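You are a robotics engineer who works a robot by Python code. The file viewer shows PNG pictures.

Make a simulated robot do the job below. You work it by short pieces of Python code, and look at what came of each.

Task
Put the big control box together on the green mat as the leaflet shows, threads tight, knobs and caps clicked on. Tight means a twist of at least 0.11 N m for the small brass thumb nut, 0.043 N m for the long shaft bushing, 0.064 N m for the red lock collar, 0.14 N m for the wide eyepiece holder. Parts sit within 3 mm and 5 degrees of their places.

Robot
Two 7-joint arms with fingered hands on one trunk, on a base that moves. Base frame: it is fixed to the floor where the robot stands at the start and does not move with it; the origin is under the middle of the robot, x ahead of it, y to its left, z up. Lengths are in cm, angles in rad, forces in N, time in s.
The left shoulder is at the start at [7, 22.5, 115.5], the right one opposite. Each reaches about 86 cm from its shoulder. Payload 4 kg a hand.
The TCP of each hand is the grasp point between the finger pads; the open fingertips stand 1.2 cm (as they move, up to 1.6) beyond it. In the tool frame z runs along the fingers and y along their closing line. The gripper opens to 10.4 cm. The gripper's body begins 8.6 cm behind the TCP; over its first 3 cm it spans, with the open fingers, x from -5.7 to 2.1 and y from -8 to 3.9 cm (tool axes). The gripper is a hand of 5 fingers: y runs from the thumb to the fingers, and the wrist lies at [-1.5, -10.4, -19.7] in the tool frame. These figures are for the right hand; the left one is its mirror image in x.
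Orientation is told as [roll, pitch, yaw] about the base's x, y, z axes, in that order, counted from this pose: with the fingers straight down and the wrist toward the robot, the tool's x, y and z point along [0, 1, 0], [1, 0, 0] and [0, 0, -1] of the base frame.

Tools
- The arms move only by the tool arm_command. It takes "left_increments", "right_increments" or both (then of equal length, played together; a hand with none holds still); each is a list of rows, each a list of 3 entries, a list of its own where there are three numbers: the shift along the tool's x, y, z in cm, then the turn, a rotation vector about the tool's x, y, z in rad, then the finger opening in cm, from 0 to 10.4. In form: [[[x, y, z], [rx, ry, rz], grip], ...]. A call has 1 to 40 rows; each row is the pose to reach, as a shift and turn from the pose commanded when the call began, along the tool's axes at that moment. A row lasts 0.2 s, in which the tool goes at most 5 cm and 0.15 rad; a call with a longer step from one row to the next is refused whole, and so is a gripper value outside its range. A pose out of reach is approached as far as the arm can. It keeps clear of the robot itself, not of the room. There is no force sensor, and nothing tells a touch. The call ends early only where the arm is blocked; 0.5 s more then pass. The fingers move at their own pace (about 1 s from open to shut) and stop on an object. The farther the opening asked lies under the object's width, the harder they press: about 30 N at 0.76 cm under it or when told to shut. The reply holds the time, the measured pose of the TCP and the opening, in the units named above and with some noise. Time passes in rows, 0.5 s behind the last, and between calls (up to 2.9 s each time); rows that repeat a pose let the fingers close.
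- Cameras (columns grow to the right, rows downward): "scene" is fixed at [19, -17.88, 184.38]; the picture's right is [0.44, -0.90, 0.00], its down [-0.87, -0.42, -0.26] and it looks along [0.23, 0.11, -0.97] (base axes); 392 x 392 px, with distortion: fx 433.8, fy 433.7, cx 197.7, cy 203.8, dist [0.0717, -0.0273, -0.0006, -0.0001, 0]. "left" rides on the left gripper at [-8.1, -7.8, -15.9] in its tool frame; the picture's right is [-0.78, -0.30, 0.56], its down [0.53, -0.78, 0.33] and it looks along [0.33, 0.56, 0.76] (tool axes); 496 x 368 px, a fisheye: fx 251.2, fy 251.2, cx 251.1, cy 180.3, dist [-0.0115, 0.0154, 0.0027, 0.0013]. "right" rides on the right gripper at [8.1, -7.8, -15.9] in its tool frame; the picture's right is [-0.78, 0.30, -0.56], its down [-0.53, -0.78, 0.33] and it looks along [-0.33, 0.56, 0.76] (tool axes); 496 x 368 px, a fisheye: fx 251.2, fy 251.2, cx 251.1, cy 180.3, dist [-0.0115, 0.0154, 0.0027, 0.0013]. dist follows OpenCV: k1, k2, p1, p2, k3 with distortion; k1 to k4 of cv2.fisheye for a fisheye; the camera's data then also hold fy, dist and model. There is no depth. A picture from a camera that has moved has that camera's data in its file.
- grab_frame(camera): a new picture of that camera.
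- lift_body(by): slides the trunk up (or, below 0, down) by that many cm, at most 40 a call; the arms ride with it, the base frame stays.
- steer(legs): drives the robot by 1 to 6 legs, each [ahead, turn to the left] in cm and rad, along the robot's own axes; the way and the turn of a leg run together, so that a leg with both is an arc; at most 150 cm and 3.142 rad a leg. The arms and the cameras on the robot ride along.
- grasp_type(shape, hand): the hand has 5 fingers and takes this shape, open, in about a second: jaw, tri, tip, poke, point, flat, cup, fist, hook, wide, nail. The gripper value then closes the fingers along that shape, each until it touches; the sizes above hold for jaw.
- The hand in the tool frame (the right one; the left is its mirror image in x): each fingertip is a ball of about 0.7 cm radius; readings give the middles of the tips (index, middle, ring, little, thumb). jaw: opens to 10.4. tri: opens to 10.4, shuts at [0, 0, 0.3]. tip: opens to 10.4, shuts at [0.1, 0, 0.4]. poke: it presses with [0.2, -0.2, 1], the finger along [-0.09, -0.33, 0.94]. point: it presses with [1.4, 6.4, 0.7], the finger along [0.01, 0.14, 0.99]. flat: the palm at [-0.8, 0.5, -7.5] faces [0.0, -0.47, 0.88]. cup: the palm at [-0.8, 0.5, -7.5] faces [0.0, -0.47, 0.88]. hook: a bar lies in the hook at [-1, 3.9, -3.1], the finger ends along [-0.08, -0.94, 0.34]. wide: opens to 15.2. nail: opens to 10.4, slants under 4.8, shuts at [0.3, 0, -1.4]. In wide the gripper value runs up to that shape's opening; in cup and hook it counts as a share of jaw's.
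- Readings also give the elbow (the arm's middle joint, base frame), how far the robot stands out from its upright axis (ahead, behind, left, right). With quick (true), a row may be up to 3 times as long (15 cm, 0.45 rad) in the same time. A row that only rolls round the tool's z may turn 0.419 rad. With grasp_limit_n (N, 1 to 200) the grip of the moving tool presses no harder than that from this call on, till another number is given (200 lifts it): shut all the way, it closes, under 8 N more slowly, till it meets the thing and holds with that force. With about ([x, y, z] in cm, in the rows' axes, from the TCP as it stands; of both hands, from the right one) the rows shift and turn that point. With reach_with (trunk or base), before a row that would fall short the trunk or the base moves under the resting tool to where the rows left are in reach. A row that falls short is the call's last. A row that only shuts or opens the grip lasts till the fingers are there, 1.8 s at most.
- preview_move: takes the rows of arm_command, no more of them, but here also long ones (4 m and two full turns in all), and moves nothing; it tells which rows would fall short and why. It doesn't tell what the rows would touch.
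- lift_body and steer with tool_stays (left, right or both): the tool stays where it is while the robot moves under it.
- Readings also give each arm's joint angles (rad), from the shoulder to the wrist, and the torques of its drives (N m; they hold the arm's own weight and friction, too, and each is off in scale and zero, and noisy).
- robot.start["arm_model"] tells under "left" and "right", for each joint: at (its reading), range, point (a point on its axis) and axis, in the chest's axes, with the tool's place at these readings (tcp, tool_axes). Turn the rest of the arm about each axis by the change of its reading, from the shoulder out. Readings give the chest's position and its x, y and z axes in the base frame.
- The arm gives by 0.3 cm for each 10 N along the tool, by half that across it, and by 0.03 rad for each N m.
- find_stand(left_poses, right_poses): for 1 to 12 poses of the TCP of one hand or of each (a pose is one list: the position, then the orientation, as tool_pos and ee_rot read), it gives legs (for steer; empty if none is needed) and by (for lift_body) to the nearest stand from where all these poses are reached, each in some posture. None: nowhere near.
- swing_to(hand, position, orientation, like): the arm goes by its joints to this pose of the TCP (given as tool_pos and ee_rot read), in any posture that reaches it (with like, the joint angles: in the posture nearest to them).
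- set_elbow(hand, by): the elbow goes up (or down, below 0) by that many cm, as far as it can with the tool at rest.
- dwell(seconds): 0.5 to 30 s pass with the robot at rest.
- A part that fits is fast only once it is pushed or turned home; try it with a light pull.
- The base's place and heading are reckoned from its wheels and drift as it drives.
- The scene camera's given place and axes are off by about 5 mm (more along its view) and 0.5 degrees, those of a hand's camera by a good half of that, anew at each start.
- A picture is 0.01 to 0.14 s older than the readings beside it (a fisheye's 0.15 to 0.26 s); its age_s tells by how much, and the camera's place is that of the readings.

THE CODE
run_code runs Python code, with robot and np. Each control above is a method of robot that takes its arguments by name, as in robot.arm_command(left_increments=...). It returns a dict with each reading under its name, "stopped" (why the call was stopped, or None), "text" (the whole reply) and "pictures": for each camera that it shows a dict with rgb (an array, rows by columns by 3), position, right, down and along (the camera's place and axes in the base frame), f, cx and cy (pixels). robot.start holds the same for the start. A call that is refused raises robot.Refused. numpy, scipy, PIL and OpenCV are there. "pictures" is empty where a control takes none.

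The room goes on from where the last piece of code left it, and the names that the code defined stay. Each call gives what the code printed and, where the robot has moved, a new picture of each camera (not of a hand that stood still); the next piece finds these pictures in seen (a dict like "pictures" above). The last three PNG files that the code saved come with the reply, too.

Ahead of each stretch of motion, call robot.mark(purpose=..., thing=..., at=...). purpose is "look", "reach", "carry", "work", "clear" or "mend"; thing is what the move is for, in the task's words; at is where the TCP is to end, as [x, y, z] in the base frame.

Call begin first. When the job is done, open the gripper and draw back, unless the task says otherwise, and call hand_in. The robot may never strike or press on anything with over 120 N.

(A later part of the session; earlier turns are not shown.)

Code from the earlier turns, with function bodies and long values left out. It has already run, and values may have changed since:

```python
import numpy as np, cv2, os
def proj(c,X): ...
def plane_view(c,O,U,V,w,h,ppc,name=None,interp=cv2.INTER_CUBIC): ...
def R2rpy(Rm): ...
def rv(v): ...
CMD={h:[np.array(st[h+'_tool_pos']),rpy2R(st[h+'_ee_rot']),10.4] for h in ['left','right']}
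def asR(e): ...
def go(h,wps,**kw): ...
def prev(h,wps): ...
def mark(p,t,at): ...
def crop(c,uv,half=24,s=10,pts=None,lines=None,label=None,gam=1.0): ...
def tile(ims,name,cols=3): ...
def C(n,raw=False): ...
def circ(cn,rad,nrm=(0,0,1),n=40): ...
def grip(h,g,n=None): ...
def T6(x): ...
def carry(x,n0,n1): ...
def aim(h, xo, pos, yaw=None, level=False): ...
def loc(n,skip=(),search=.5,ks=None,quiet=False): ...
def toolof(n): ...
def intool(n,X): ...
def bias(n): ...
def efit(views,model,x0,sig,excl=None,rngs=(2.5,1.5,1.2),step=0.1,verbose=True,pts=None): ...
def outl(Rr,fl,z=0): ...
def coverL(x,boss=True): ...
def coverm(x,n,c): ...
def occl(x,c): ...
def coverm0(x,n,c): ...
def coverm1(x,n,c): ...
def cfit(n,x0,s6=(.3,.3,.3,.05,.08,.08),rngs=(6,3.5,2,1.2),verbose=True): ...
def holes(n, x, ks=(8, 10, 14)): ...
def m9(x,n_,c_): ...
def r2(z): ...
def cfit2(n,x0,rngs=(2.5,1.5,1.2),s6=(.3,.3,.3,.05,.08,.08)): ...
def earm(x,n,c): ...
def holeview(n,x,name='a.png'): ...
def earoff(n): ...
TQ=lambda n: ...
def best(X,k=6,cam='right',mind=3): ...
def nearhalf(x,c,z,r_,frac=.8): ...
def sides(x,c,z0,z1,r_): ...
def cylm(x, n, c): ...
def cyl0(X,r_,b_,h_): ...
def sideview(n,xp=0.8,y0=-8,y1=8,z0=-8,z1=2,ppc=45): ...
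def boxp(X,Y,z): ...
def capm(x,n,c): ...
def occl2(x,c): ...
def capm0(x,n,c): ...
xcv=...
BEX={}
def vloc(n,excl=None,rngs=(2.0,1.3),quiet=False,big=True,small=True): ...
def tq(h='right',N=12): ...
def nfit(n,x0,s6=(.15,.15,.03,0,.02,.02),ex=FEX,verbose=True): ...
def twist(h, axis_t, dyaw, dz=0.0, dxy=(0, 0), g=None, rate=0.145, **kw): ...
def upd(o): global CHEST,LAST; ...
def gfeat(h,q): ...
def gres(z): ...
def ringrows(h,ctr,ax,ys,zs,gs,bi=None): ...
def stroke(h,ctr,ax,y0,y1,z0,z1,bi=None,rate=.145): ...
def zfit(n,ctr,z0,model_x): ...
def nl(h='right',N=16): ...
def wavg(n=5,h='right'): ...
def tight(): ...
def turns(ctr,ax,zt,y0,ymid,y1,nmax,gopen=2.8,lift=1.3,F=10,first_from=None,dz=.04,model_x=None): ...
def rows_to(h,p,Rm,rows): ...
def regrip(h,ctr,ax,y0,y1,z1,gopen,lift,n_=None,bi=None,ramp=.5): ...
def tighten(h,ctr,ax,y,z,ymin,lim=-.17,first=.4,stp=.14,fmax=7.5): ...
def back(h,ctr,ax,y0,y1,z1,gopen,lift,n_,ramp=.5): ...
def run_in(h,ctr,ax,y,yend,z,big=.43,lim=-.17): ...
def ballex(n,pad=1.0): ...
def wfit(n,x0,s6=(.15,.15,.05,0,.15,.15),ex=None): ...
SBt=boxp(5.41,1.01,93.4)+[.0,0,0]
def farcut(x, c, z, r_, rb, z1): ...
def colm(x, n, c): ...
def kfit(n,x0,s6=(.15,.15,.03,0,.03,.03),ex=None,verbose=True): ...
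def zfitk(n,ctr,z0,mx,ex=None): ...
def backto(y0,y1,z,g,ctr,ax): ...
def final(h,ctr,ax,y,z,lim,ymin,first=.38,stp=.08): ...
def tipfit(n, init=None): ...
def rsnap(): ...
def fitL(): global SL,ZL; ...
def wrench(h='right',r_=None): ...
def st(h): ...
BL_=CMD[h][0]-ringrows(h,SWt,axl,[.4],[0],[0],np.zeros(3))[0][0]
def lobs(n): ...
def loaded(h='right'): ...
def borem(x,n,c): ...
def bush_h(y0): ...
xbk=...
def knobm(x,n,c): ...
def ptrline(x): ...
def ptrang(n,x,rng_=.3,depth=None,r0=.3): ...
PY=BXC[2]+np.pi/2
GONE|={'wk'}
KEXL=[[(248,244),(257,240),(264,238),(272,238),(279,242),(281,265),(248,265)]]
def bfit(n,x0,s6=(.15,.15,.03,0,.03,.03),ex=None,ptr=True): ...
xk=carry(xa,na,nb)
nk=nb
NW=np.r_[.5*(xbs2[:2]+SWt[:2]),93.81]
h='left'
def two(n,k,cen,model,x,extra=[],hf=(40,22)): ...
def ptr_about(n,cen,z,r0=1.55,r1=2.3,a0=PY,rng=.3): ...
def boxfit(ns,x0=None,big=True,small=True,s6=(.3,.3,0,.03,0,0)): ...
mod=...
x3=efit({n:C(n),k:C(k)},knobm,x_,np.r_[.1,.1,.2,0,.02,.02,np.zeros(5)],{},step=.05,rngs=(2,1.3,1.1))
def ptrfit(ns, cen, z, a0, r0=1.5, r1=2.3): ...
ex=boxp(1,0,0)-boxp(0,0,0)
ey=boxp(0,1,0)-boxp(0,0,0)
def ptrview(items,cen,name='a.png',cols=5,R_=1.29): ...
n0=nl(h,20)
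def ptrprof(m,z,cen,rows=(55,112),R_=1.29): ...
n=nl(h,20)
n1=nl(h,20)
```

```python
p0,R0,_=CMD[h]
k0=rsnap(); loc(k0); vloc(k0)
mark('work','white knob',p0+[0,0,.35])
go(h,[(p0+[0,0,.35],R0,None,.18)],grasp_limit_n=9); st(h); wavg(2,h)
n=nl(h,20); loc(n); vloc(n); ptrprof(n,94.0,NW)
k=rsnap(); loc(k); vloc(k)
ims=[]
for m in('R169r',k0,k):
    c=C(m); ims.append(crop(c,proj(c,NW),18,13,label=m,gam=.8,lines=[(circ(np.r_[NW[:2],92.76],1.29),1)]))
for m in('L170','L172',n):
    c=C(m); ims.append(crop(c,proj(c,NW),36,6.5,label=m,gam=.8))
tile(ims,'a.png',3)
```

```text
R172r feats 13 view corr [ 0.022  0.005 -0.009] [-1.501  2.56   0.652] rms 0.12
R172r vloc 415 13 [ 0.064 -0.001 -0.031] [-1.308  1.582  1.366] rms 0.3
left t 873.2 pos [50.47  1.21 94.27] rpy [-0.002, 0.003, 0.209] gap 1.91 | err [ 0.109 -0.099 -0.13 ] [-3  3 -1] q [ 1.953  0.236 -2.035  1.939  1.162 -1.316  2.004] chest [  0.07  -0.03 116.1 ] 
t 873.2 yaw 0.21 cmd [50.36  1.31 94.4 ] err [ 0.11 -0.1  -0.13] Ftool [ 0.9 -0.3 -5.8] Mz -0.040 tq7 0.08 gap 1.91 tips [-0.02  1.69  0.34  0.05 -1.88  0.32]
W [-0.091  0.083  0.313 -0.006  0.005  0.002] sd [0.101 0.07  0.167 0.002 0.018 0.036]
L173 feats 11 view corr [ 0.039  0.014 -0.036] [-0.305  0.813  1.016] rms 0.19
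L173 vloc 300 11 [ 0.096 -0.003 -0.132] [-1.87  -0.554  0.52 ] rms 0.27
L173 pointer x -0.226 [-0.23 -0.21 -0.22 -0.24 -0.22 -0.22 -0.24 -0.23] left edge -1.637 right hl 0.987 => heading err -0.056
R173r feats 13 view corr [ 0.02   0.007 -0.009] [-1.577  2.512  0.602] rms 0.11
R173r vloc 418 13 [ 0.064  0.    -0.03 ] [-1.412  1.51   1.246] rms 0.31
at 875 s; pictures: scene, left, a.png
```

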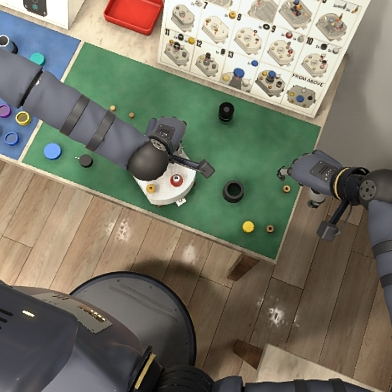

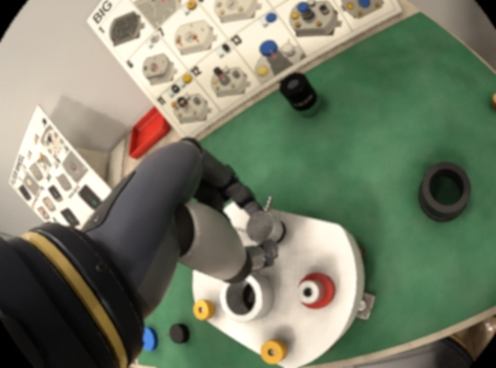

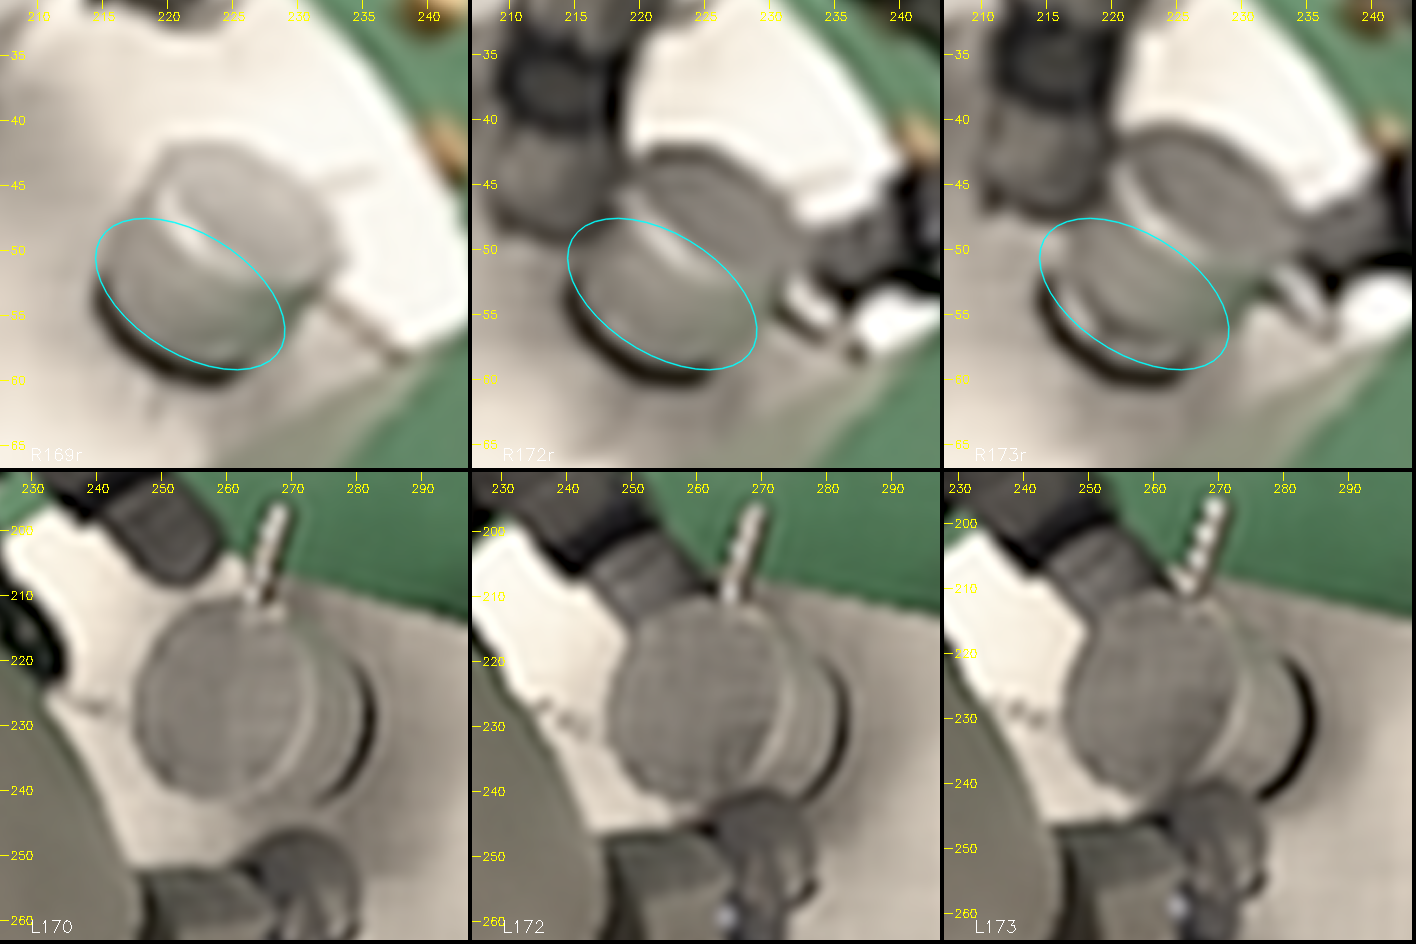

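```python
p0,R0,_=CMD[h]
mark('mend','white knob',p0+[0,0,.9])
go(h,[(p0+[0,0,.95],rv([0,0,.05])@R0,None,.3)],grasp_limit_n=10); st(h)
n=nl(h,20); loc(n); vloc(n)
k=rsnap(); loc(k); vloc(k)
xp=carry(xk,nk,n); print(xp[:6])
x0=xp.copy(); x0[3]=PY
x_=efit({n:C(n),k:C(k)},knobm,x0,np.r_[.1,.1,.1,0,.02,.02,np.zeros(5)],{n:KEXL},step=.05,rngs=(2,1.3,1.1))
ptrprof(n,x_[2]-.09,NW); print('bottom',T6(x_)([0,0,-x_[7]])-NW)
two(n,k,NW+[0,0,.5],knobm,x_,[ptrline(x_),(circ(NW,.79),1)])
```

```text
left t 875.9 pos [50.3   1.14 95.4 ] rpy [-0.001, 0.001, 0.258] gap 1.92 | err [-0.061 -0.169  0.05 ] [-1  1 -2] q [ 1.984  0.223 -2.026  1.927  1.215 -1.339  2.025] chest [  0.08  -0.01 115.95] 
t 875.9 yaw 0.26 cmd [50.36  1.31 95.35] err [-0.06 -0.17  0.05] Ftool [ 0.6 -0.2 -0.5] Mz -0.044 tq7 0.03 gap 1.92 tips [-0.02  1.69  0.34 -0.09 -2.02  0.35]
L174 feats 11 view corr [ 0.024  0.037 -0.043] [-1.325  0.582 -0.543] rms 0.15
L174 vloc 314 11 [ 0.016  0.113 -0.111] [-0.511  0.532 -0.396] rms 0.27
R174r feats 13 view corr [ 0.02  -0.005 -0.004] [-1.59   2.442  0.657] rms 0.11
R174r vloc 418 13 [ 0.071 -0.014 -0.016] [-1.4    1.36   1.301] rms 0.31
[50.572  0.971 95.456 -0.546 -0.004  0.006]
fit [50.601  0.974 95.595 -0.528 -0.066  0.049  1.286  1.322  0.1    0.001  2.424] 
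  sd [0.008 0.011 0.014 0.    0.005 0.008 0.    0.    0.    0.    0.   ] rms 0.65 n 384
L174 pointer x -0.016 [-0.04 -0.02 -0.01 -0.02 -0.02  0.   -0.01 -0.02] left edge -1.275 right hl 1.275 => heading err 0.014
bottom [-0.004 -0.085  0.467]
at 876 s; pictures: scene, left, a.png
```

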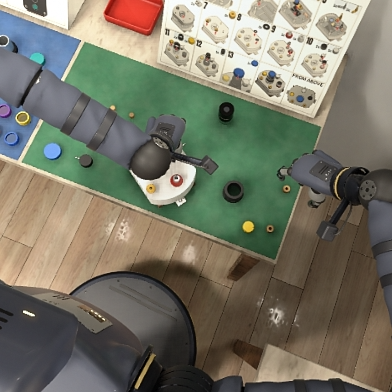

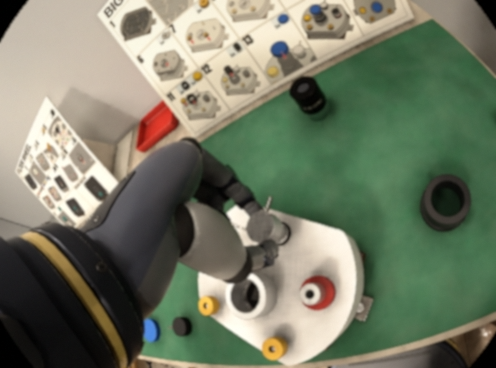

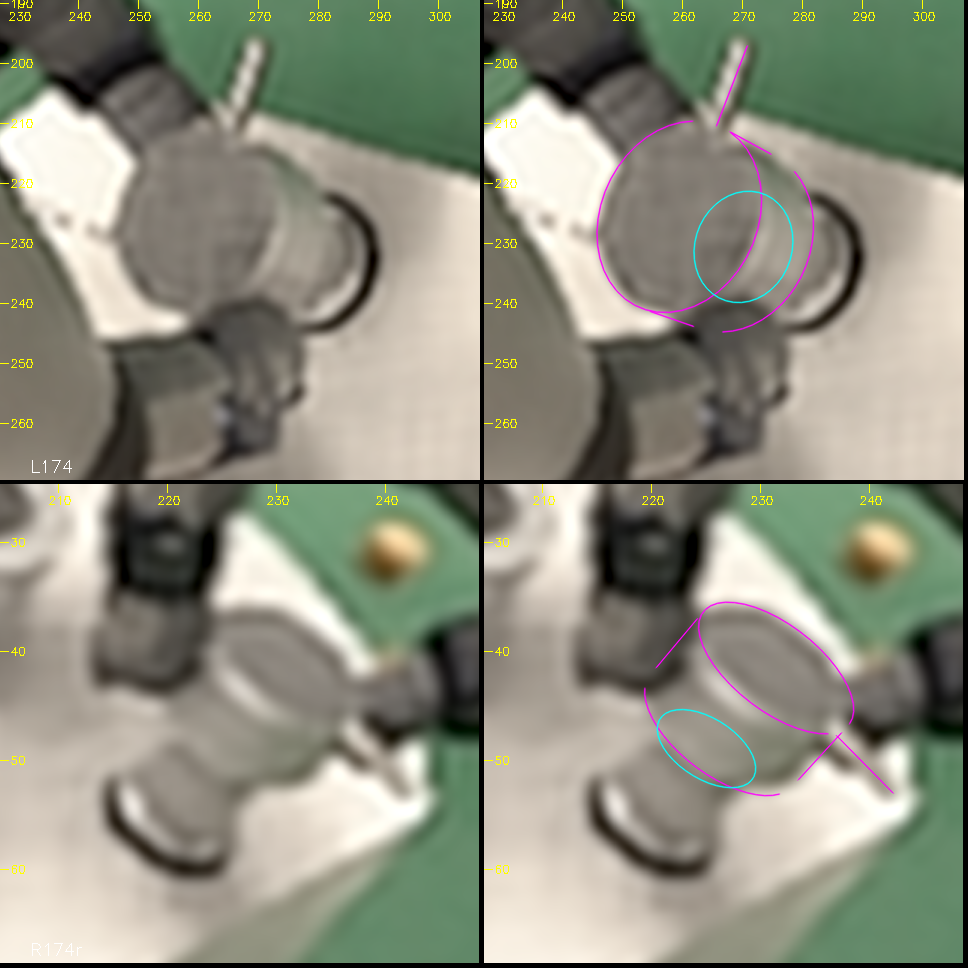

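```python
p0,R0,_=CMD[h]
R1=rv([0,0,-.025])@R0
pt=p0+[-.02,.06,0]
go(h,[(np.r_[pt[:2],95.15],R1,None,.2),(np.r_[pt[:2],94.6],R1,None,.14)]); st(h); wavg(2,h)
n=nl(h,20); loc(n); vloc(n)
k=rsnap(); loc(k); vloc(k)
xp=carry(x_,'L174',n); print(xp[:6])
ptrprof(n,xp[2]-.09,NW)
two(n,k,NW+[0,0,.5],knobm,xp,[ptrline(xp),(circ(NW,.79),1)])
```

```text
left t 878.0 pos [50.41  1.26 94.64] rpy [-0.001, 0.001, 0.234] gap 1.93 | err [ 0.069 -0.109  0.04 ] [-1  1 -1] q [ 1.97   0.23  -2.035  1.936  1.187 -1.325  2.019] chest [  0.1    0.   115.96] 
t 878.0 yaw 0.23 cmd [50.34  1.37 94.6 ] err [ 0.07 -0.11  0.04] Ftool [0.3 0.6 0.8] Mz -0.034 tq7 0.08 gap 1.93 tips [-0.02  1.69  0.34 -0.09 -2.02  0.35]
W [-0.485  0.704  0.7   -0.008 -0.002  0.027] sd [0.02  0.049 0.075 0.009 0.005 0.011]
L175 feats 11 view corr [ 0.035 -0.017 -0.02 ] [0.632 1.22  0.323] rms 0.17
L175 vloc 305 11 [ 0.062 -0.066 -0.068] [-0.95   0.222  0.786] rms 0.24
R175r feats 13 view corr [ 0.021  0.002 -0.008] [-1.59   2.471  0.696] rms 0.11
R175r vloc 419 13 [ 0.065 -0.001 -0.027] [-1.329  1.462  1.331] rms 0.28
[50.51   1.069 94.815 -0.552 -0.065  0.049]
L175 pointer x -0.061 [-0.05 -0.05 -0.08 -0.08 -0.06 -0.05 -0.07 -0.05] left edge -1.288 right hl 1.212 => heading err 0.030
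at 879 s; pictures: scene, left, a.png
```

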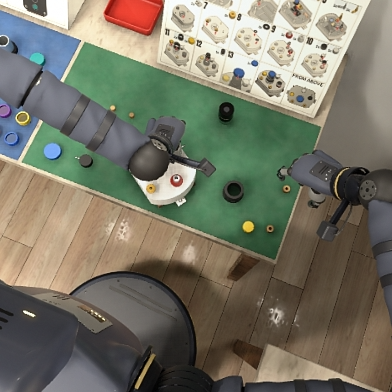

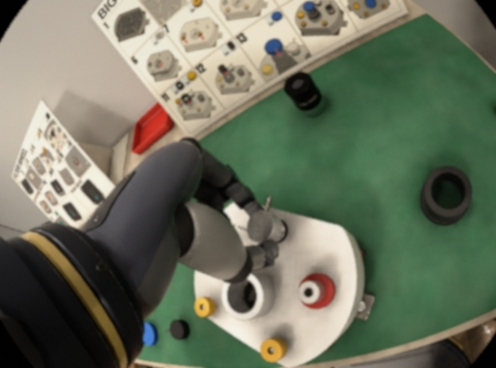

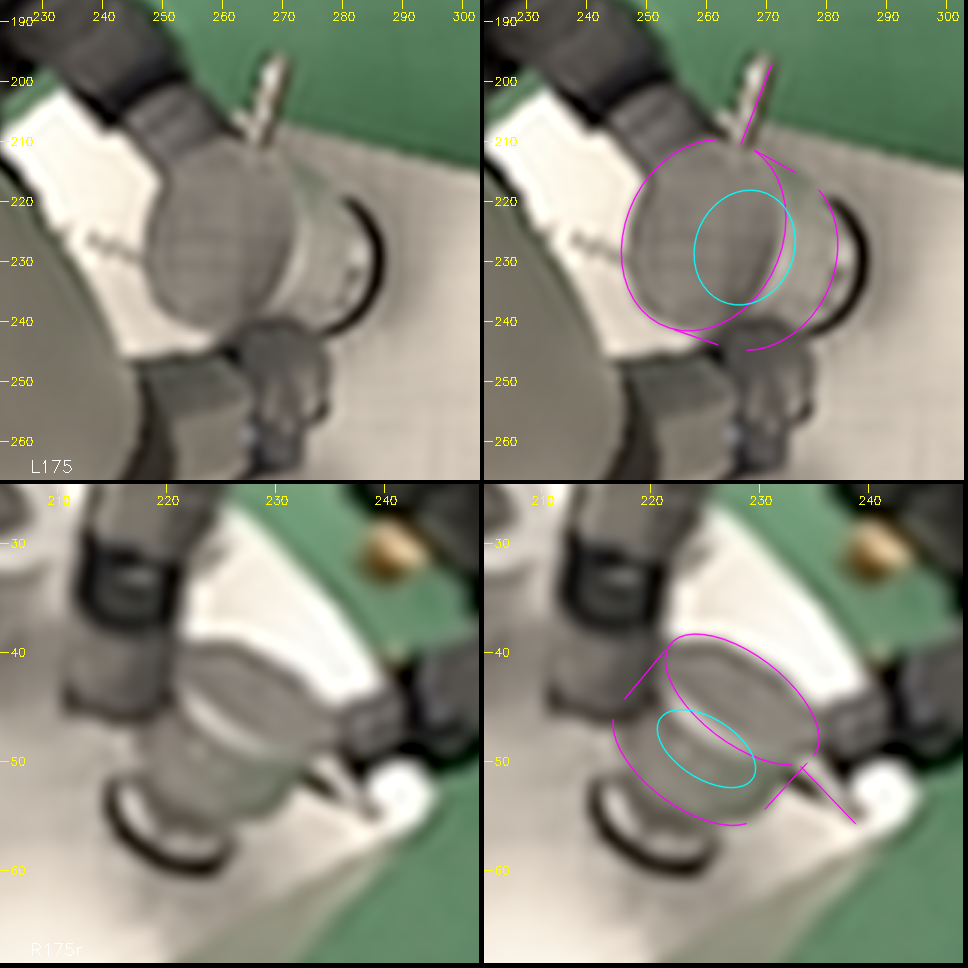

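```python
p0,R0,_=CMD[h]
R1=rv([0,0,-.04])@R0
mark('work','white knob',np.r_[p0[:2],93.3])
go(h,[(np.r_[p0[0]+.02,p0[1]-.03,94.1],R1,None,.17),(np.r_[p0[0]+.02,p0[1]-.03,93.25],R1,None,.17)],grasp_limit_n=14); st(h)
go(h,[(np.r_[p0[0]+.02,p0[1]-.03,93.95],R1,None,.25)]); st(h); wavg(2,h)
n=nl(h,20); loc(n); vloc(n)
k=rsnap(); loc(k); vloc(k)
ptrprof(n,94.0,NW)
ims=[]
for m in('R169r','R172r',k):
    c=C(m); ims.append(crop(c,proj(c,NW),18,13,label=m,gam=.8,lines=[(circ(np.r_[NW[:2],92.76],1.29),1)]))
for m in('L170','L172',n):
    c=C(m); ims.append(crop(c,proj(c,NW),36,6.5,label=m,gam=.8))
tile(ims,'a.png',3)
```

```text
left t 881.4 pos [50.46  1.26 93.83] rpy [-0.003, -0.004, 0.194] gap 1.78 | err [ 0.099 -0.079  0.58 ] [-2 -5 -1] q [ 1.951  0.237 -2.047  1.941  1.147 -1.3    2.002] chest [ -0.02  -0.04 116.04] 
t 881.4 yaw 0.19 cmd [50.36  1.34 93.25] err [ 0.1  -0.08  0.58] Ftool [-1.6  0.8  9.9] Mz 0.020 tq7 0.08 gap 1.78 tips [-0.02  1.69  0.34  0.03 -1.88  0.27]
left t 882.2 pos [50.26  1.3  93.95] rpy [0.0, 0.001, 0.196] gap 1.75 | err [-0.101 -0.039  0.   ] [0 1 1] q [ 1.955  0.239 -2.042  1.943  1.155 -1.304  1.997] chest [ -0.07   0.04 115.98] 
t 882.2 yaw 0.19 cmd [50.36  1.34 93.95] err [-0.1  -0.04  0.  ] Ftool [ 0.1 -1.3 -1. ] Mz 0.037 tq7 0.12 gap 1.75 tips [-0.02  1.69  0.34  0.03 -1.88  0.27]
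W [-1.007 -0.289  0.571  0.01  -0.004 -0.005] sd [0.091 0.052 0.431 0.008 0.007 0.016]
L176 feats 11 view corr [ 0.061  0.009 -0.055] [0.605 2.307 1.11 ] rms 0.19
L176 vloc 296 11 [ 0.139  0.027 -0.169] [-0.407  0.968 -0.438] rms 0.26
R176r feats 13 view corr [ 0.021  0.003 -0.009] [-1.481  2.489  0.652] rms 0.11
R176r vloc 413 13 [ 0.061 -0.004 -0.031] [-1.363  1.549  1.288] rms 0.33
L176 pointer x 0.073 [0.08 0.1  0.09 0.06 0.07 0.08 0.05 0.06] left edge -1.337 right hl 1.250 => heading err -0.056
at 884 s; pictures: scene, left, a.png
```

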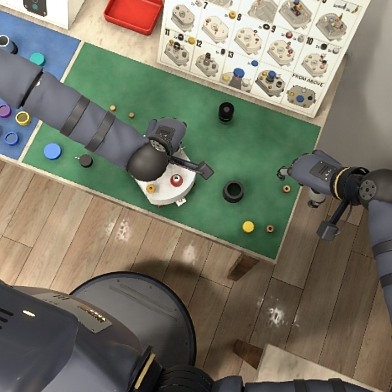

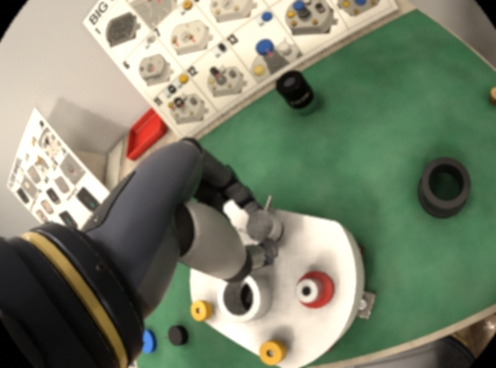

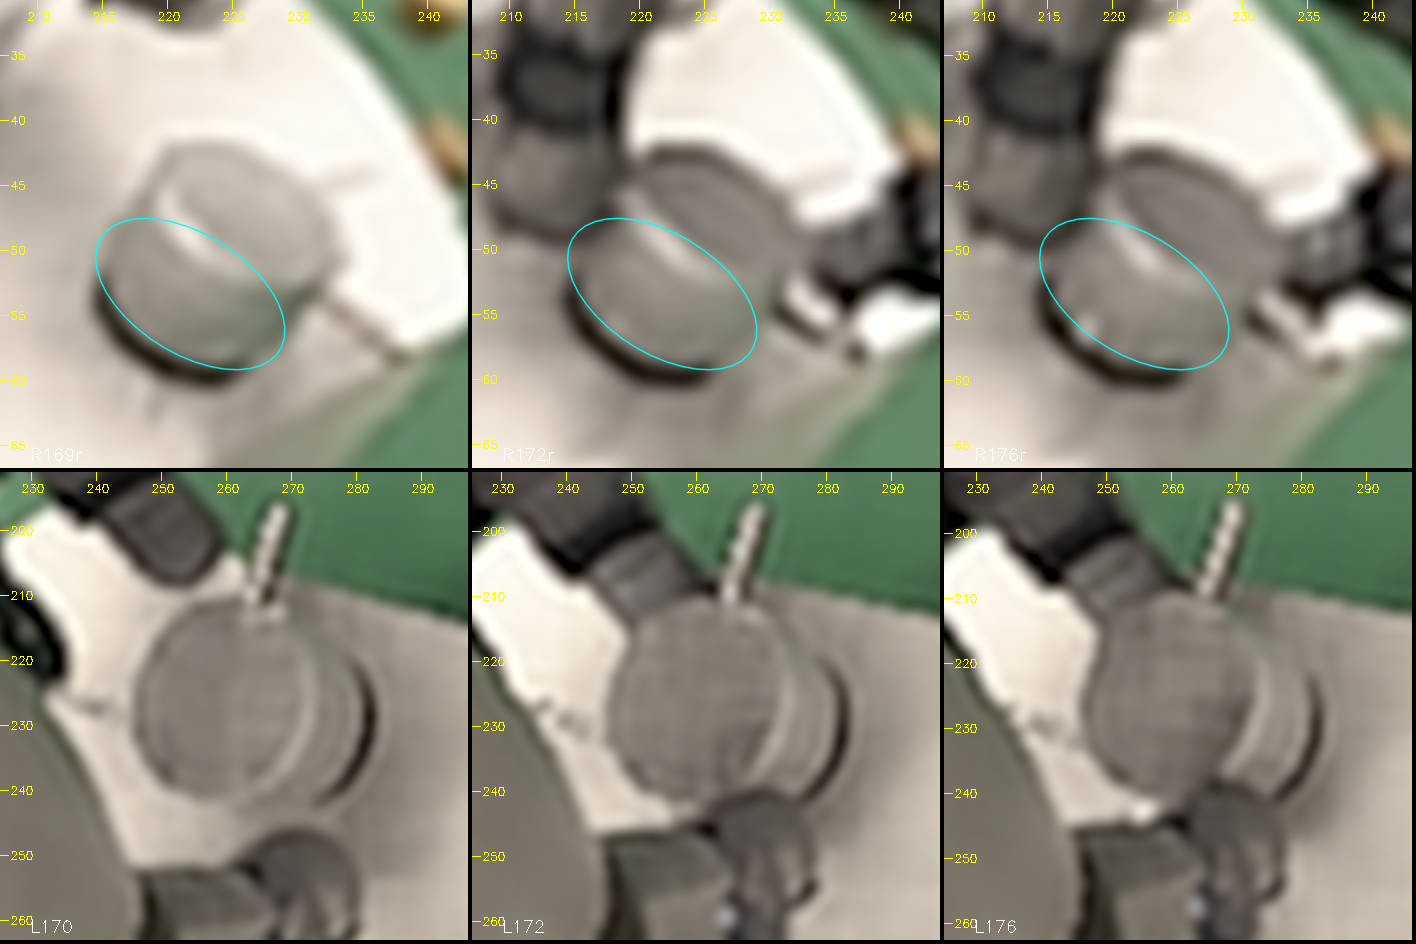

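```python
p0,R0,_=CMD[h]
go(h,[(p0+[0,0,.15],R0,None,.15)]); st(h); wavg(2,h)
k=rsnap(); loc(k); vloc(k)
ims=[]
for m in('R173r','R176r',k):
    c=C(m); ims.append(crop(c,proj(c,NW),18,13,label=m,gam=.8,lines=[(circ(np.r_[NW[:2],92.76],1.29),1)]))
tile(ims,'a.png',3)
```

```text
left t 884.1 pos [50.36  1.13 93.97] rpy [0.0, 0.001, 0.196] gap 1.74 | err [-0.001 -0.209 -0.13 ] [0 1 1] q [ 1.957  0.237 -2.04   1.941  1.157 -1.304  1.995] chest [ -0.05   0.04 115.99] 
t 884.1 yaw 0.19 cmd [50.36  1.34 94.1 ] err [-0.   -0.21 -0.13] Ftool [ 0.6 -0.9 -3.1] Mz 0.003 tq7 0.11 gap 1.74 tips [-0.02  1.69  0.34  0.03 -1.88  0.27]
W [-0.473 -0.117  2.898  0.004 -0.013  0.003] sd [0.066 0.009 0.224 0.006 0.001 0.005]
R176r feats 13 view corr [ 0.022  0.005 -0.01 ] [-1.583  2.557  0.617] rms 0.11
R176r vloc 417 13 [ 0.066 -0.002 -0.032] [-1.363  1.533  1.349] rms 0.33
at 885 s; pictures: scene, a.png
```

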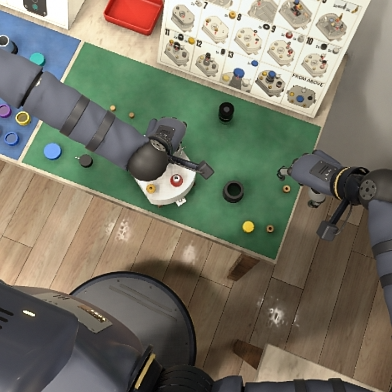

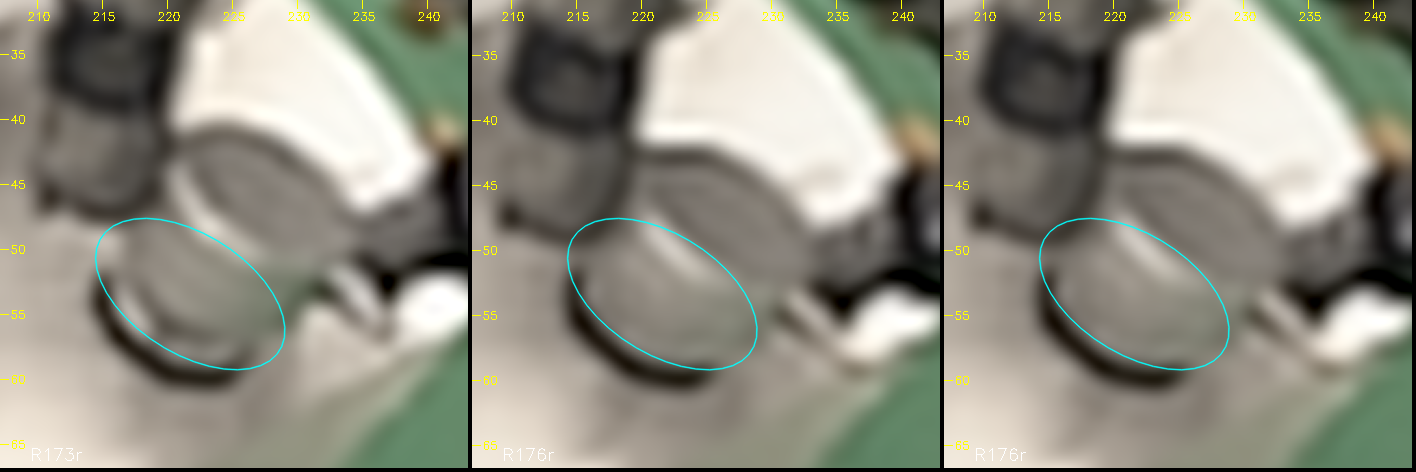

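```python
p0,R0,_=CMD[h]
mark('clear','white knob',p0+[0,0,0])
go(h,[(p0+[0,0,-.2],R0,0.,.2),(None,None,2.6),(None,None,3.2),(None,None,3.8)],grasp_limit_n=8); st(h)
n=nl(h,20); loc(n); vloc(n)
k=rsnap(); loc(k); vloc(k)
ptrprof(n,94.0,NW)
ptrview([('L170',94.0),('L176',94.0),(n,94.0),('R169r',94.0),(k,94.0)],NW)
```

```text
left t 887.0 pos [50.4   1.12 93.96] rpy [0.0, 0.001, 0.196] gap 3.72 | err [ 0.039 -0.219  0.06 ] [0 1 1] q [ 1.955  0.237 -2.04   1.939  1.157 -1.304  1.993] chest [ -0.08   0.03 115.99] 
t 887.0 yaw 0.19 cmd [50.36  1.34 93.9 ] err [ 0.04 -0.22  0.06] Ftool [-0.1 -0.  -0. ] Mz 0.004 tq7 0.11 gap 3.72 tips [-0.04  2.61  0.39  0.04 -2.75  0.3 ]
L177 feats 11 view corr [ 0.027 -0.03  -0.058] [ 2.547  0.636 -0.444] rms 0.14
L177 vloc 296 11 [ 0.08  -0.046 -0.149] [ 1.063 -0.536 -1.114] rms 0.28
R177r feats 13 view corr [ 0.02   0.005 -0.011] [-1.527  2.572  0.725] rms 0.11
R177r vloc 391 13 [ 0.06  -0.003 -0.036] [-1.461  1.596  1.273] rms 0.34
L177 pointer x -0.041 [-0.05 -0.04 -0.03 -0.05 -0.06 -0.04 -0.02 -0.04] left edge -1.413 right hl 1.138 => heading err -0.038
at 888 s; pictures: scene, left, a.png
```

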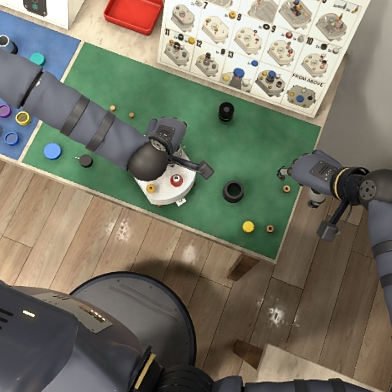

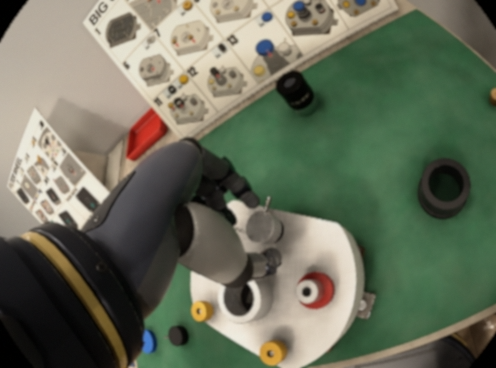

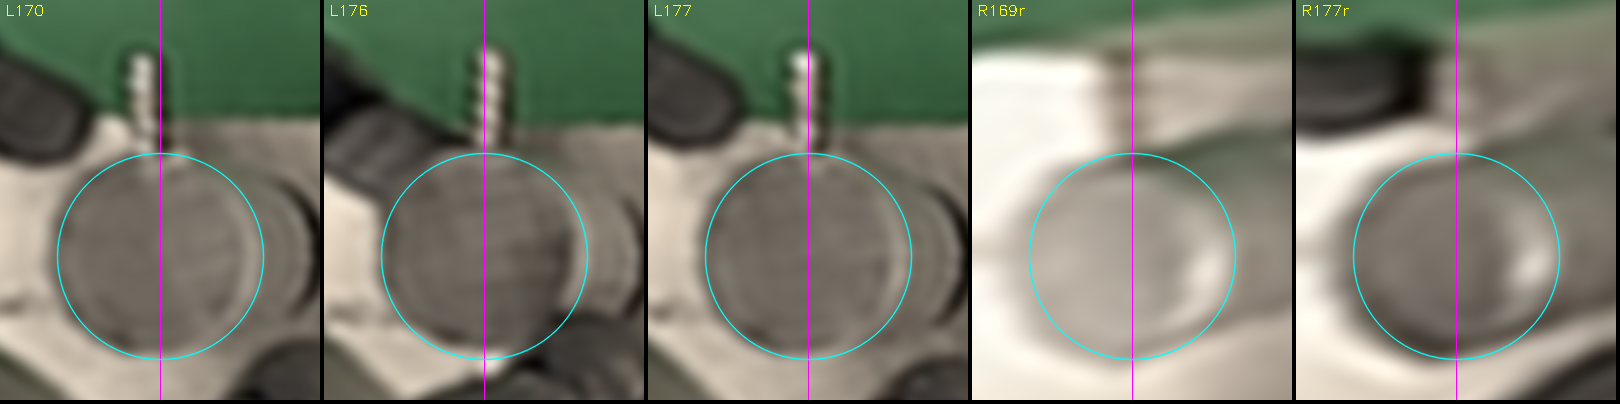

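```python
print(xbk, BL_)
BEX['wW']=(np.array([50.5,1.03,93.4]),1.4,92.1,94.2); BEX['wptr']=(np.r_[NW[:2]+2.0*np.array([np.cos(PY),np.sin(PY)]),94],.5,93.8,94.1)
p0,R0,_=CMD[h]
yk=xbk[3]-np.pi/2; Rk=asR([0,0,yk])
pk=np.r_[xbk[:2],xbk[2]+.05]+[-.1,.25,-.2]
mark('reach','black knob',pk)
go(h,[(p0+[0,0,1.5],R0,4.0,1.5),(p0+[-1,2,4],None,4.2,3),([43,15.5,97],Rk,4.3),(pk+[0,-.5,5],Rk,4.3),(pk+[0,0,2.4],Rk,4.3,1.5)])
n=nl(h,20); loc(n); print('bias',bias(n))
x_=bfit(n,xbk,s6=(.3,.3,.02,0,0,0))
c=C(n); tile([crop(c,proj(c,x_[:3]),40,8,gam=.6),crop(c,proj(c,x_[:3]),40,8,gam=.6,lines=knobm(x_,n,c)+[ptrline(x_)])],'a.png',2)
```

```text
[41.224 20.542 87.566  1.7    0.     0.     1.471  1.33   0.1    0.055  2.702] [-0.117  0.217 -0.24 ]
left t 890.3 pos [41.01 20.68 89.78] rpy [0.0, 0.003, 0.13] gap 4.2 | err [-0.114 -0.112 -0.036] [0 3 1] q [ 1.848  1.016 -2.164  2.485  0.71  -1.318  1.787] chest [ -0.11   0.04 115.94] 
L178 no feats
bias [-0.275  0.034 -0.043]
L178 [41.382 20.697 87.538  1.698  0.     0.   ] tool [-0.055 -0.016  2.321]
at 891 s; pictures: scene, left, a.png
```

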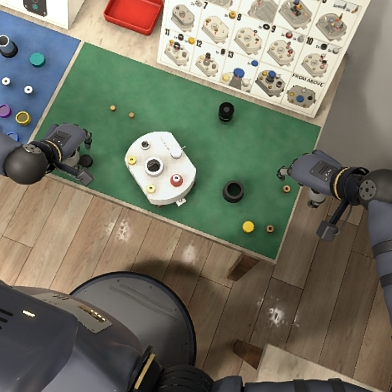

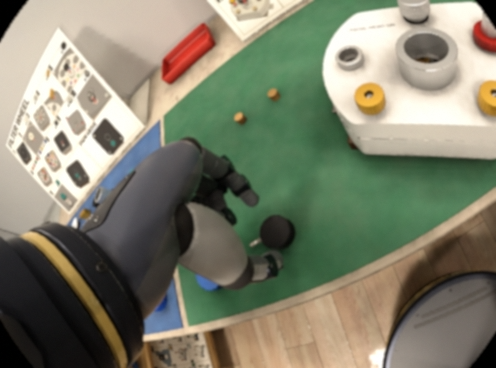

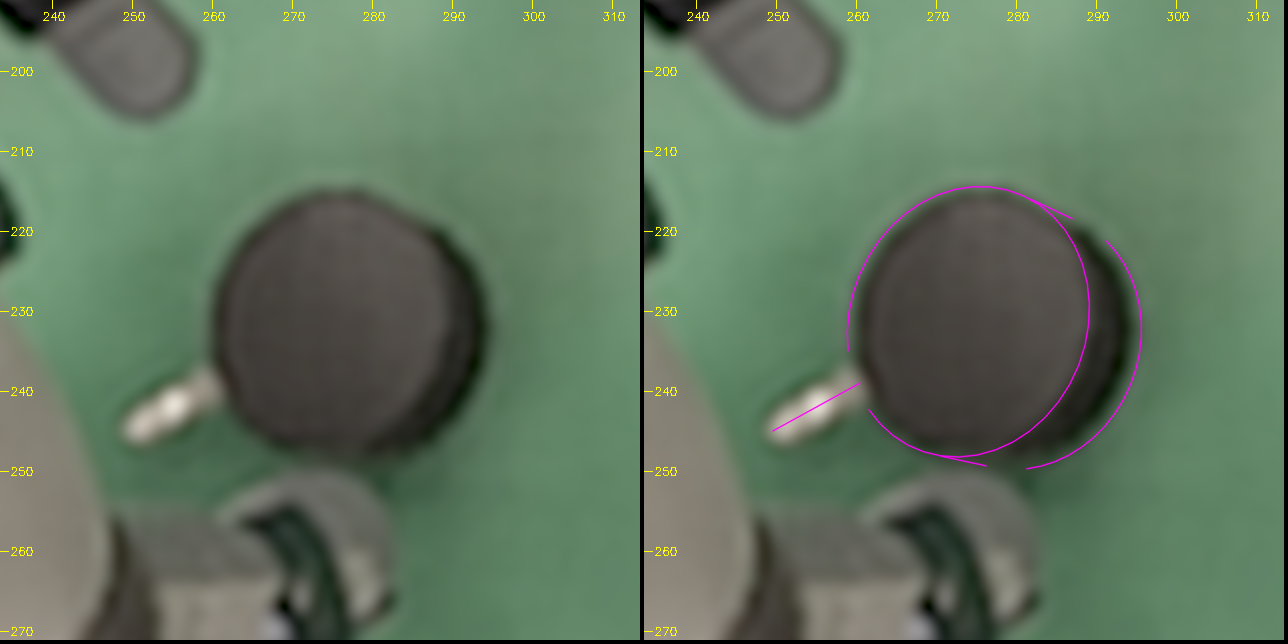

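```python
vloc(n); print('bias',bias(n))
x0=x_.copy(); x0[6]=1.37; x0[7]=1.3; x0[2]=87.48
xb=efit({n:C(n)},knobm,x0,np.r_[.2,.2,.03,0,0,0,.1,.15,0,0,0],{n:[[(255,250),(290,250),(290,275),(255,275)]]},step=.05,rngs=(2,1.3,1.1))
print(ptrang(n,xb,.2), intool(n,xb[:3]))
c=C(n); tile([crop(c,proj(c,xb[:3]),40,8,gam=.6,lines=knobm(xb,n,c)+[ptrline(xb)]),crop(c,proj(c,boxp(0,0,92)),100,3.2,lines=mod(xcv,n,c)+knobm(np.r_[NW[:2],94.09,x3[3],0,0,x3[6:]],n,c))],'a.png',2)
```

```text
L178 vloc 292 0 [ 0.073  0.001 -0.097] [0.467 2.802 0.314] rms 0.32
bias [-0.209  0.178 -0.05 ]
fit [41.33  20.559 87.478  1.698  0.     0.     1.464  1.138  0.1    0.055  2.702] 
  sd [0.012 0.015 0.03  0.    0.    0.    0.005 0.021 0.    0.    0.   ] rms 0.43 n 231
(np.float64(1.6940000000000004), np.float32(181.7259)) [-0.046  0.003  2.388]
at 891 s; pictures: a.png
```

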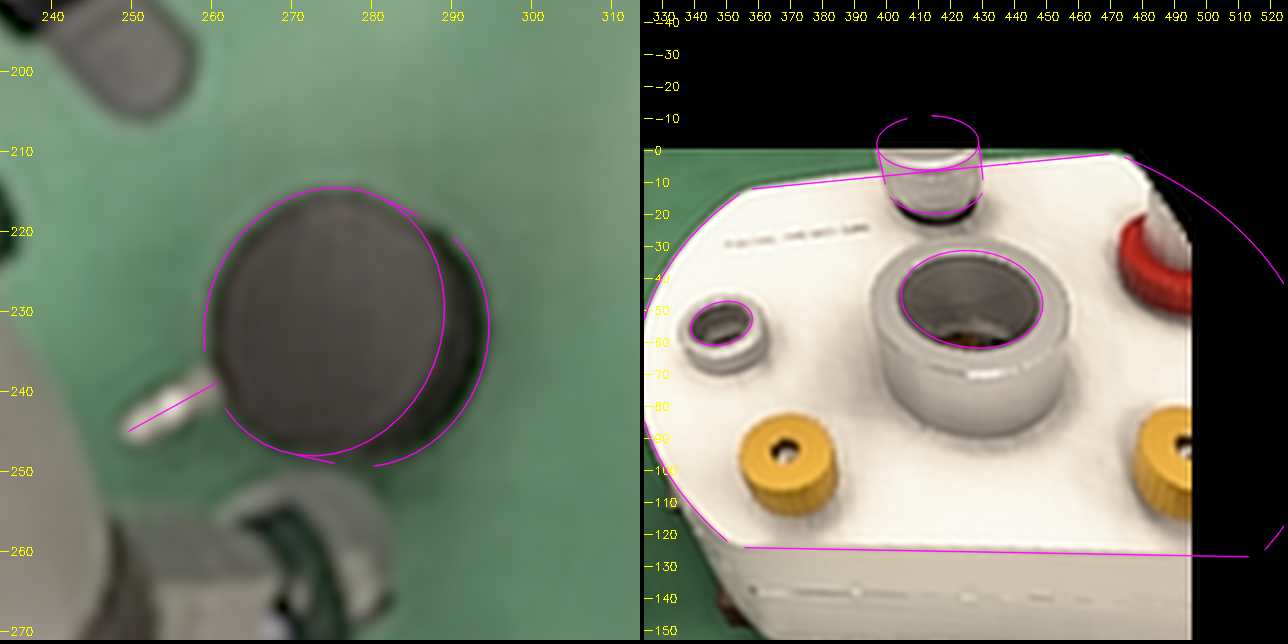

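```python
p0,R0,_=CMD[h]
pk=p0+[-.03,0,-2.27]
mark('reach','black knob',pk)
go(h,[(pk+[0,0,.5],R0,4.1,.9),(pk,R0,3.9,.5)]); st(h)
grip(h,0.,10); st(h)
GONE.add('bk')
pc=np.array([43.5,12,99.])
mark('carry','black knob',np.r_[SBt[:2],96.6])
go(h,[(pk+[0,0,.8],R0,None,.8),(pk+[0,0,3.5],R0,None,1.5)])
nk=nl(h,20); vloc(nk)
xp=carry(xb,'L178',nk); xp[:3]=(toolof(nk)@np.r_[-.04,.03,.12,1])[:3]; xp[7]=1.25
xk=bfit(nk,xp,s6=(.15,.15,.03,0,.03,.03))
c=C(nk); tile([crop(c,proj(c,xk[:3]),40,8,gam=.8),crop(c,proj(c,xk[:3]),40,8,gam=.8,lines=knobm(xk,nk,c)+[ptrline(xk)])],'a.png',2)
```

```text
left t 891.9 pos [41.09 20.79 87.58] rpy [-0.001, 0.005, 0.13] gap 3.87 | err [-0.004 -0.002  0.034] [-2  5  1] q [ 1.775  1.    -2.185  2.463  0.621 -1.307  1.824] chest [ -0.09   0.06 115.94] 
t 891.9 yaw 0.13 cmd [41.09 20.79 87.55] err [-0.   -0.    0.03] Ftool [-0.   0.1 -0.4] Mz 0.061 tq7 0.15 gap 3.87 tips [ 0.    2.58  0.37  0.08 -2.69  0.28]
left t 893.4 pos [41.11 20.78 87.59] rpy [-0.001, 0.005, 0.13] gap 2.61 | err [ 0.016 -0.012  0.044] [-2  5  1] q [ 1.775  1.    -2.183  2.463  0.621 -1.309  1.824] chest [ -0.08   0.05 115.94] 
   tips [[-0.06, 1.99, 0.38], [0.89, -0.45, -5.35], [2.48, -0.7, -6.09], [3.57, -0.69, -6.71], [-0.08, -1.87, 0.3]]
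t 893.4 yaw 0.13 cmd [41.09 20.79 87.55] err [ 0.02 -0.01  0.04] Ftool [-0.5  0.6  1.5] Mz 0.006 tq7 0.12 gap 2.61 tips [-0.06  1.99  0.38 -0.08 -1.87  0.3 ]
left t 894.4 pos [41.05 20.71 91.09] rpy [-0.001, 0.003, 0.13] gap 2.59 | err [-0.044 -0.082  0.044] [-1  3  1] q [ 1.864  1.03  -2.121  2.496  0.759 -1.339  1.759] chest [ -0.1    0.05 115.94] 
L179 vloc 362 0 [-0.    -0.053 -0.138] [-0.053  0.857 -1.284] rms 0.34
L179 [41.419 20.553 91.092  1.74   0.014 -0.043] tool [0.008 0.183 0.161]
at 895 s; pictures: scene, left, a.png
```

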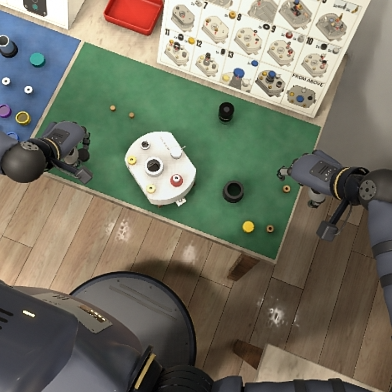

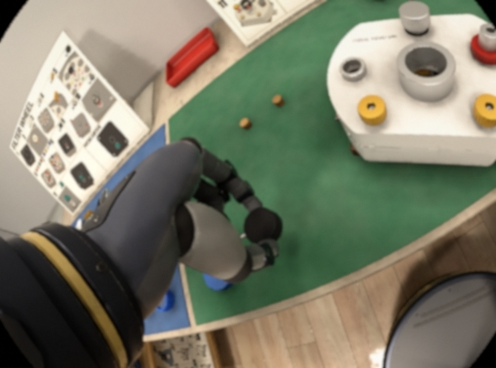

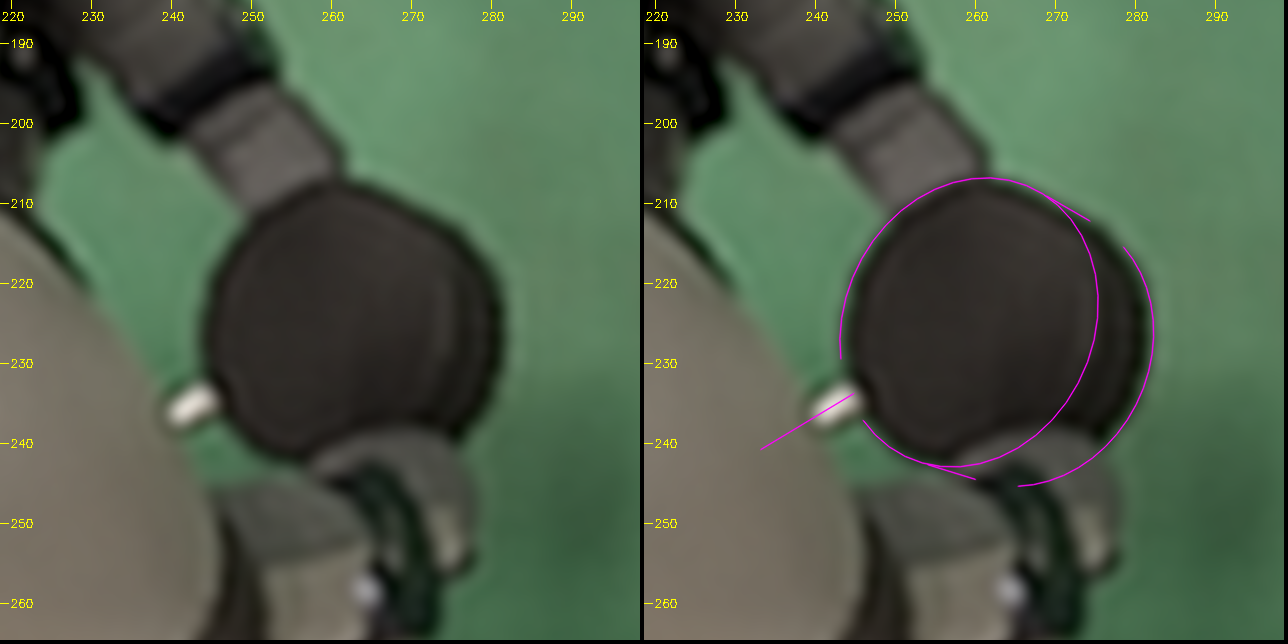

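```python
xq=xk.copy(); xq[10]=2.05; xq[3]=1.72; print(ptrang(nk,xq,.2,r0=.15))
xk[3]=ptrang(nk,xq,.2,r0=.15)[0]
print(SBt, BEX['collar'])
NB=np.r_[SBt[:2],94.47]
p0,R0,_=CMD[h]
dy=(PY-xk[3]); print(dy)
pt,Rt=aim(h,xk,np.r_[NB[:2],96.75],PY); print(pt,R2rpy(Rt))
pt=pt+[0,0,-.1]
y0=R2rpy(R0)[2]; y1=y0+dy
wps=[([41.5,19,96],[0,0,y0-.2],None,2.2),([43,10,99],[0,0,y0+dy*.5],None,2.5),([44.5,.5,98.8],[0,0,y1+.15],None,2.2),(pt+[0,0,.7],Rt,None,1.2),(pt,Rt,None,.5)]
print(prev(h,wps))
```

```text
(np.float64(1.7400000000000002), np.float32(217.71997))
[44.857 -1.961 93.4  ] (array([44.857, -1.961, 93.4  ]), 1.4, 92.1, 94.5)
-2.2679057511191054
[45.249 -1.865 96.705] [ 0.     0.    -2.139]
preview left every row is in reach
True
at 895 s; pictures: scene
```

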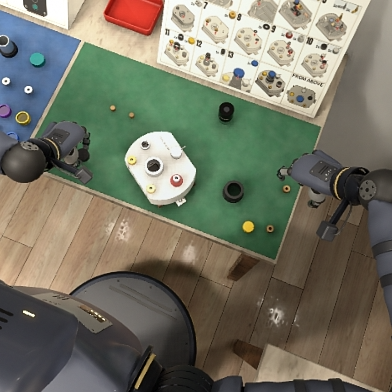

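```python
pt=np.array([44.88,-1.68,96.7])
wps=[([41.5,19,96],[0,0,y0-.2],None,2.2),([43,10,99],[0,0,y0+dy*.5],None,2.5),([44.5,.5,98.8],[0,0,y1+.15],None,2.2),(pt+[0,0,.7],Rt,None,1.2),(pt,Rt,None,.5)]
mark('carry','black knob',pt)
go(h,wps)
n=nl(h,20); loc(n); vloc(n); print('bias',bias(n)); st(h)
k=rsnap(); loc(k); vloc(k)
xp=carry(xk,nk,n); print(xp[:6])
x_=efit({n:C(n),k:C(k)},knobm,xp,np.r_[.1,.1,.1,0,.02,.02,np.zeros(5)],{n:KEXL},step=.05,rngs=(2,1.3,1.1))
print('bottom',T6(x_)([0,0,-x_[7]])-NB)
two(n,k,NB+[0,0,1],knobm,x_,[ptrline(x_),(circ(NB,.78),1),(circ(np.r_[NB[:2],93.0],1.35),1)],hf=(44,26))
```

```text
left t 900.1 pos [44.89 -1.83 96.76] rpy [-0.004, -0.002, -2.135] gap 2.64 | err [ 0.01 -0.15  0.06] [0 4 4] q [ 1.667  0.414 -1.681  1.59   2.231 -1.161 -1.11 ] chest [  0.01  -0.08 115.91] 
L180 no feats
L180 vloc 219 0 [0.119 0.078 0.001] [-2.546  3.672 -1.405] rms 0.37
bias [-0.243  0.166 -0.008]
t 900.6 yaw -2.14 cmd [44.88 -1.68 96.7 ] err [ 0.   -0.16  0.06] Ftool [-0.4  0.1 -0.1] Mz 0.031 tq7 0.14 gap 2.64 tips [-0.06  1.99  0.38 -0.08 -1.85  0.28]
R180r feats 13 view corr [ 0.02   0.004 -0.01 ] [-1.434  2.673  0.504] rms 0.12
R180r vloc 354 13 [ 0.064 -0.008 -0.033] [-1.382  1.626  1.13 ] rms 0.34
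[45.031 -2.004 96.547 -0.527  0.01  -0.038]
fit [44.972 -1.862 96.69  -0.527  0.023 -0.055  1.464  1.25   0.1    0.055  2.702] 
  sd [0.006 0.006 0.008 0.    0.008 0.008 0.    0.    0.    0.    0.   ] rms 0.62 n 401
bottom [0.189 0.09  0.972]
at 901 s; pictures: scene, left, a.png
```

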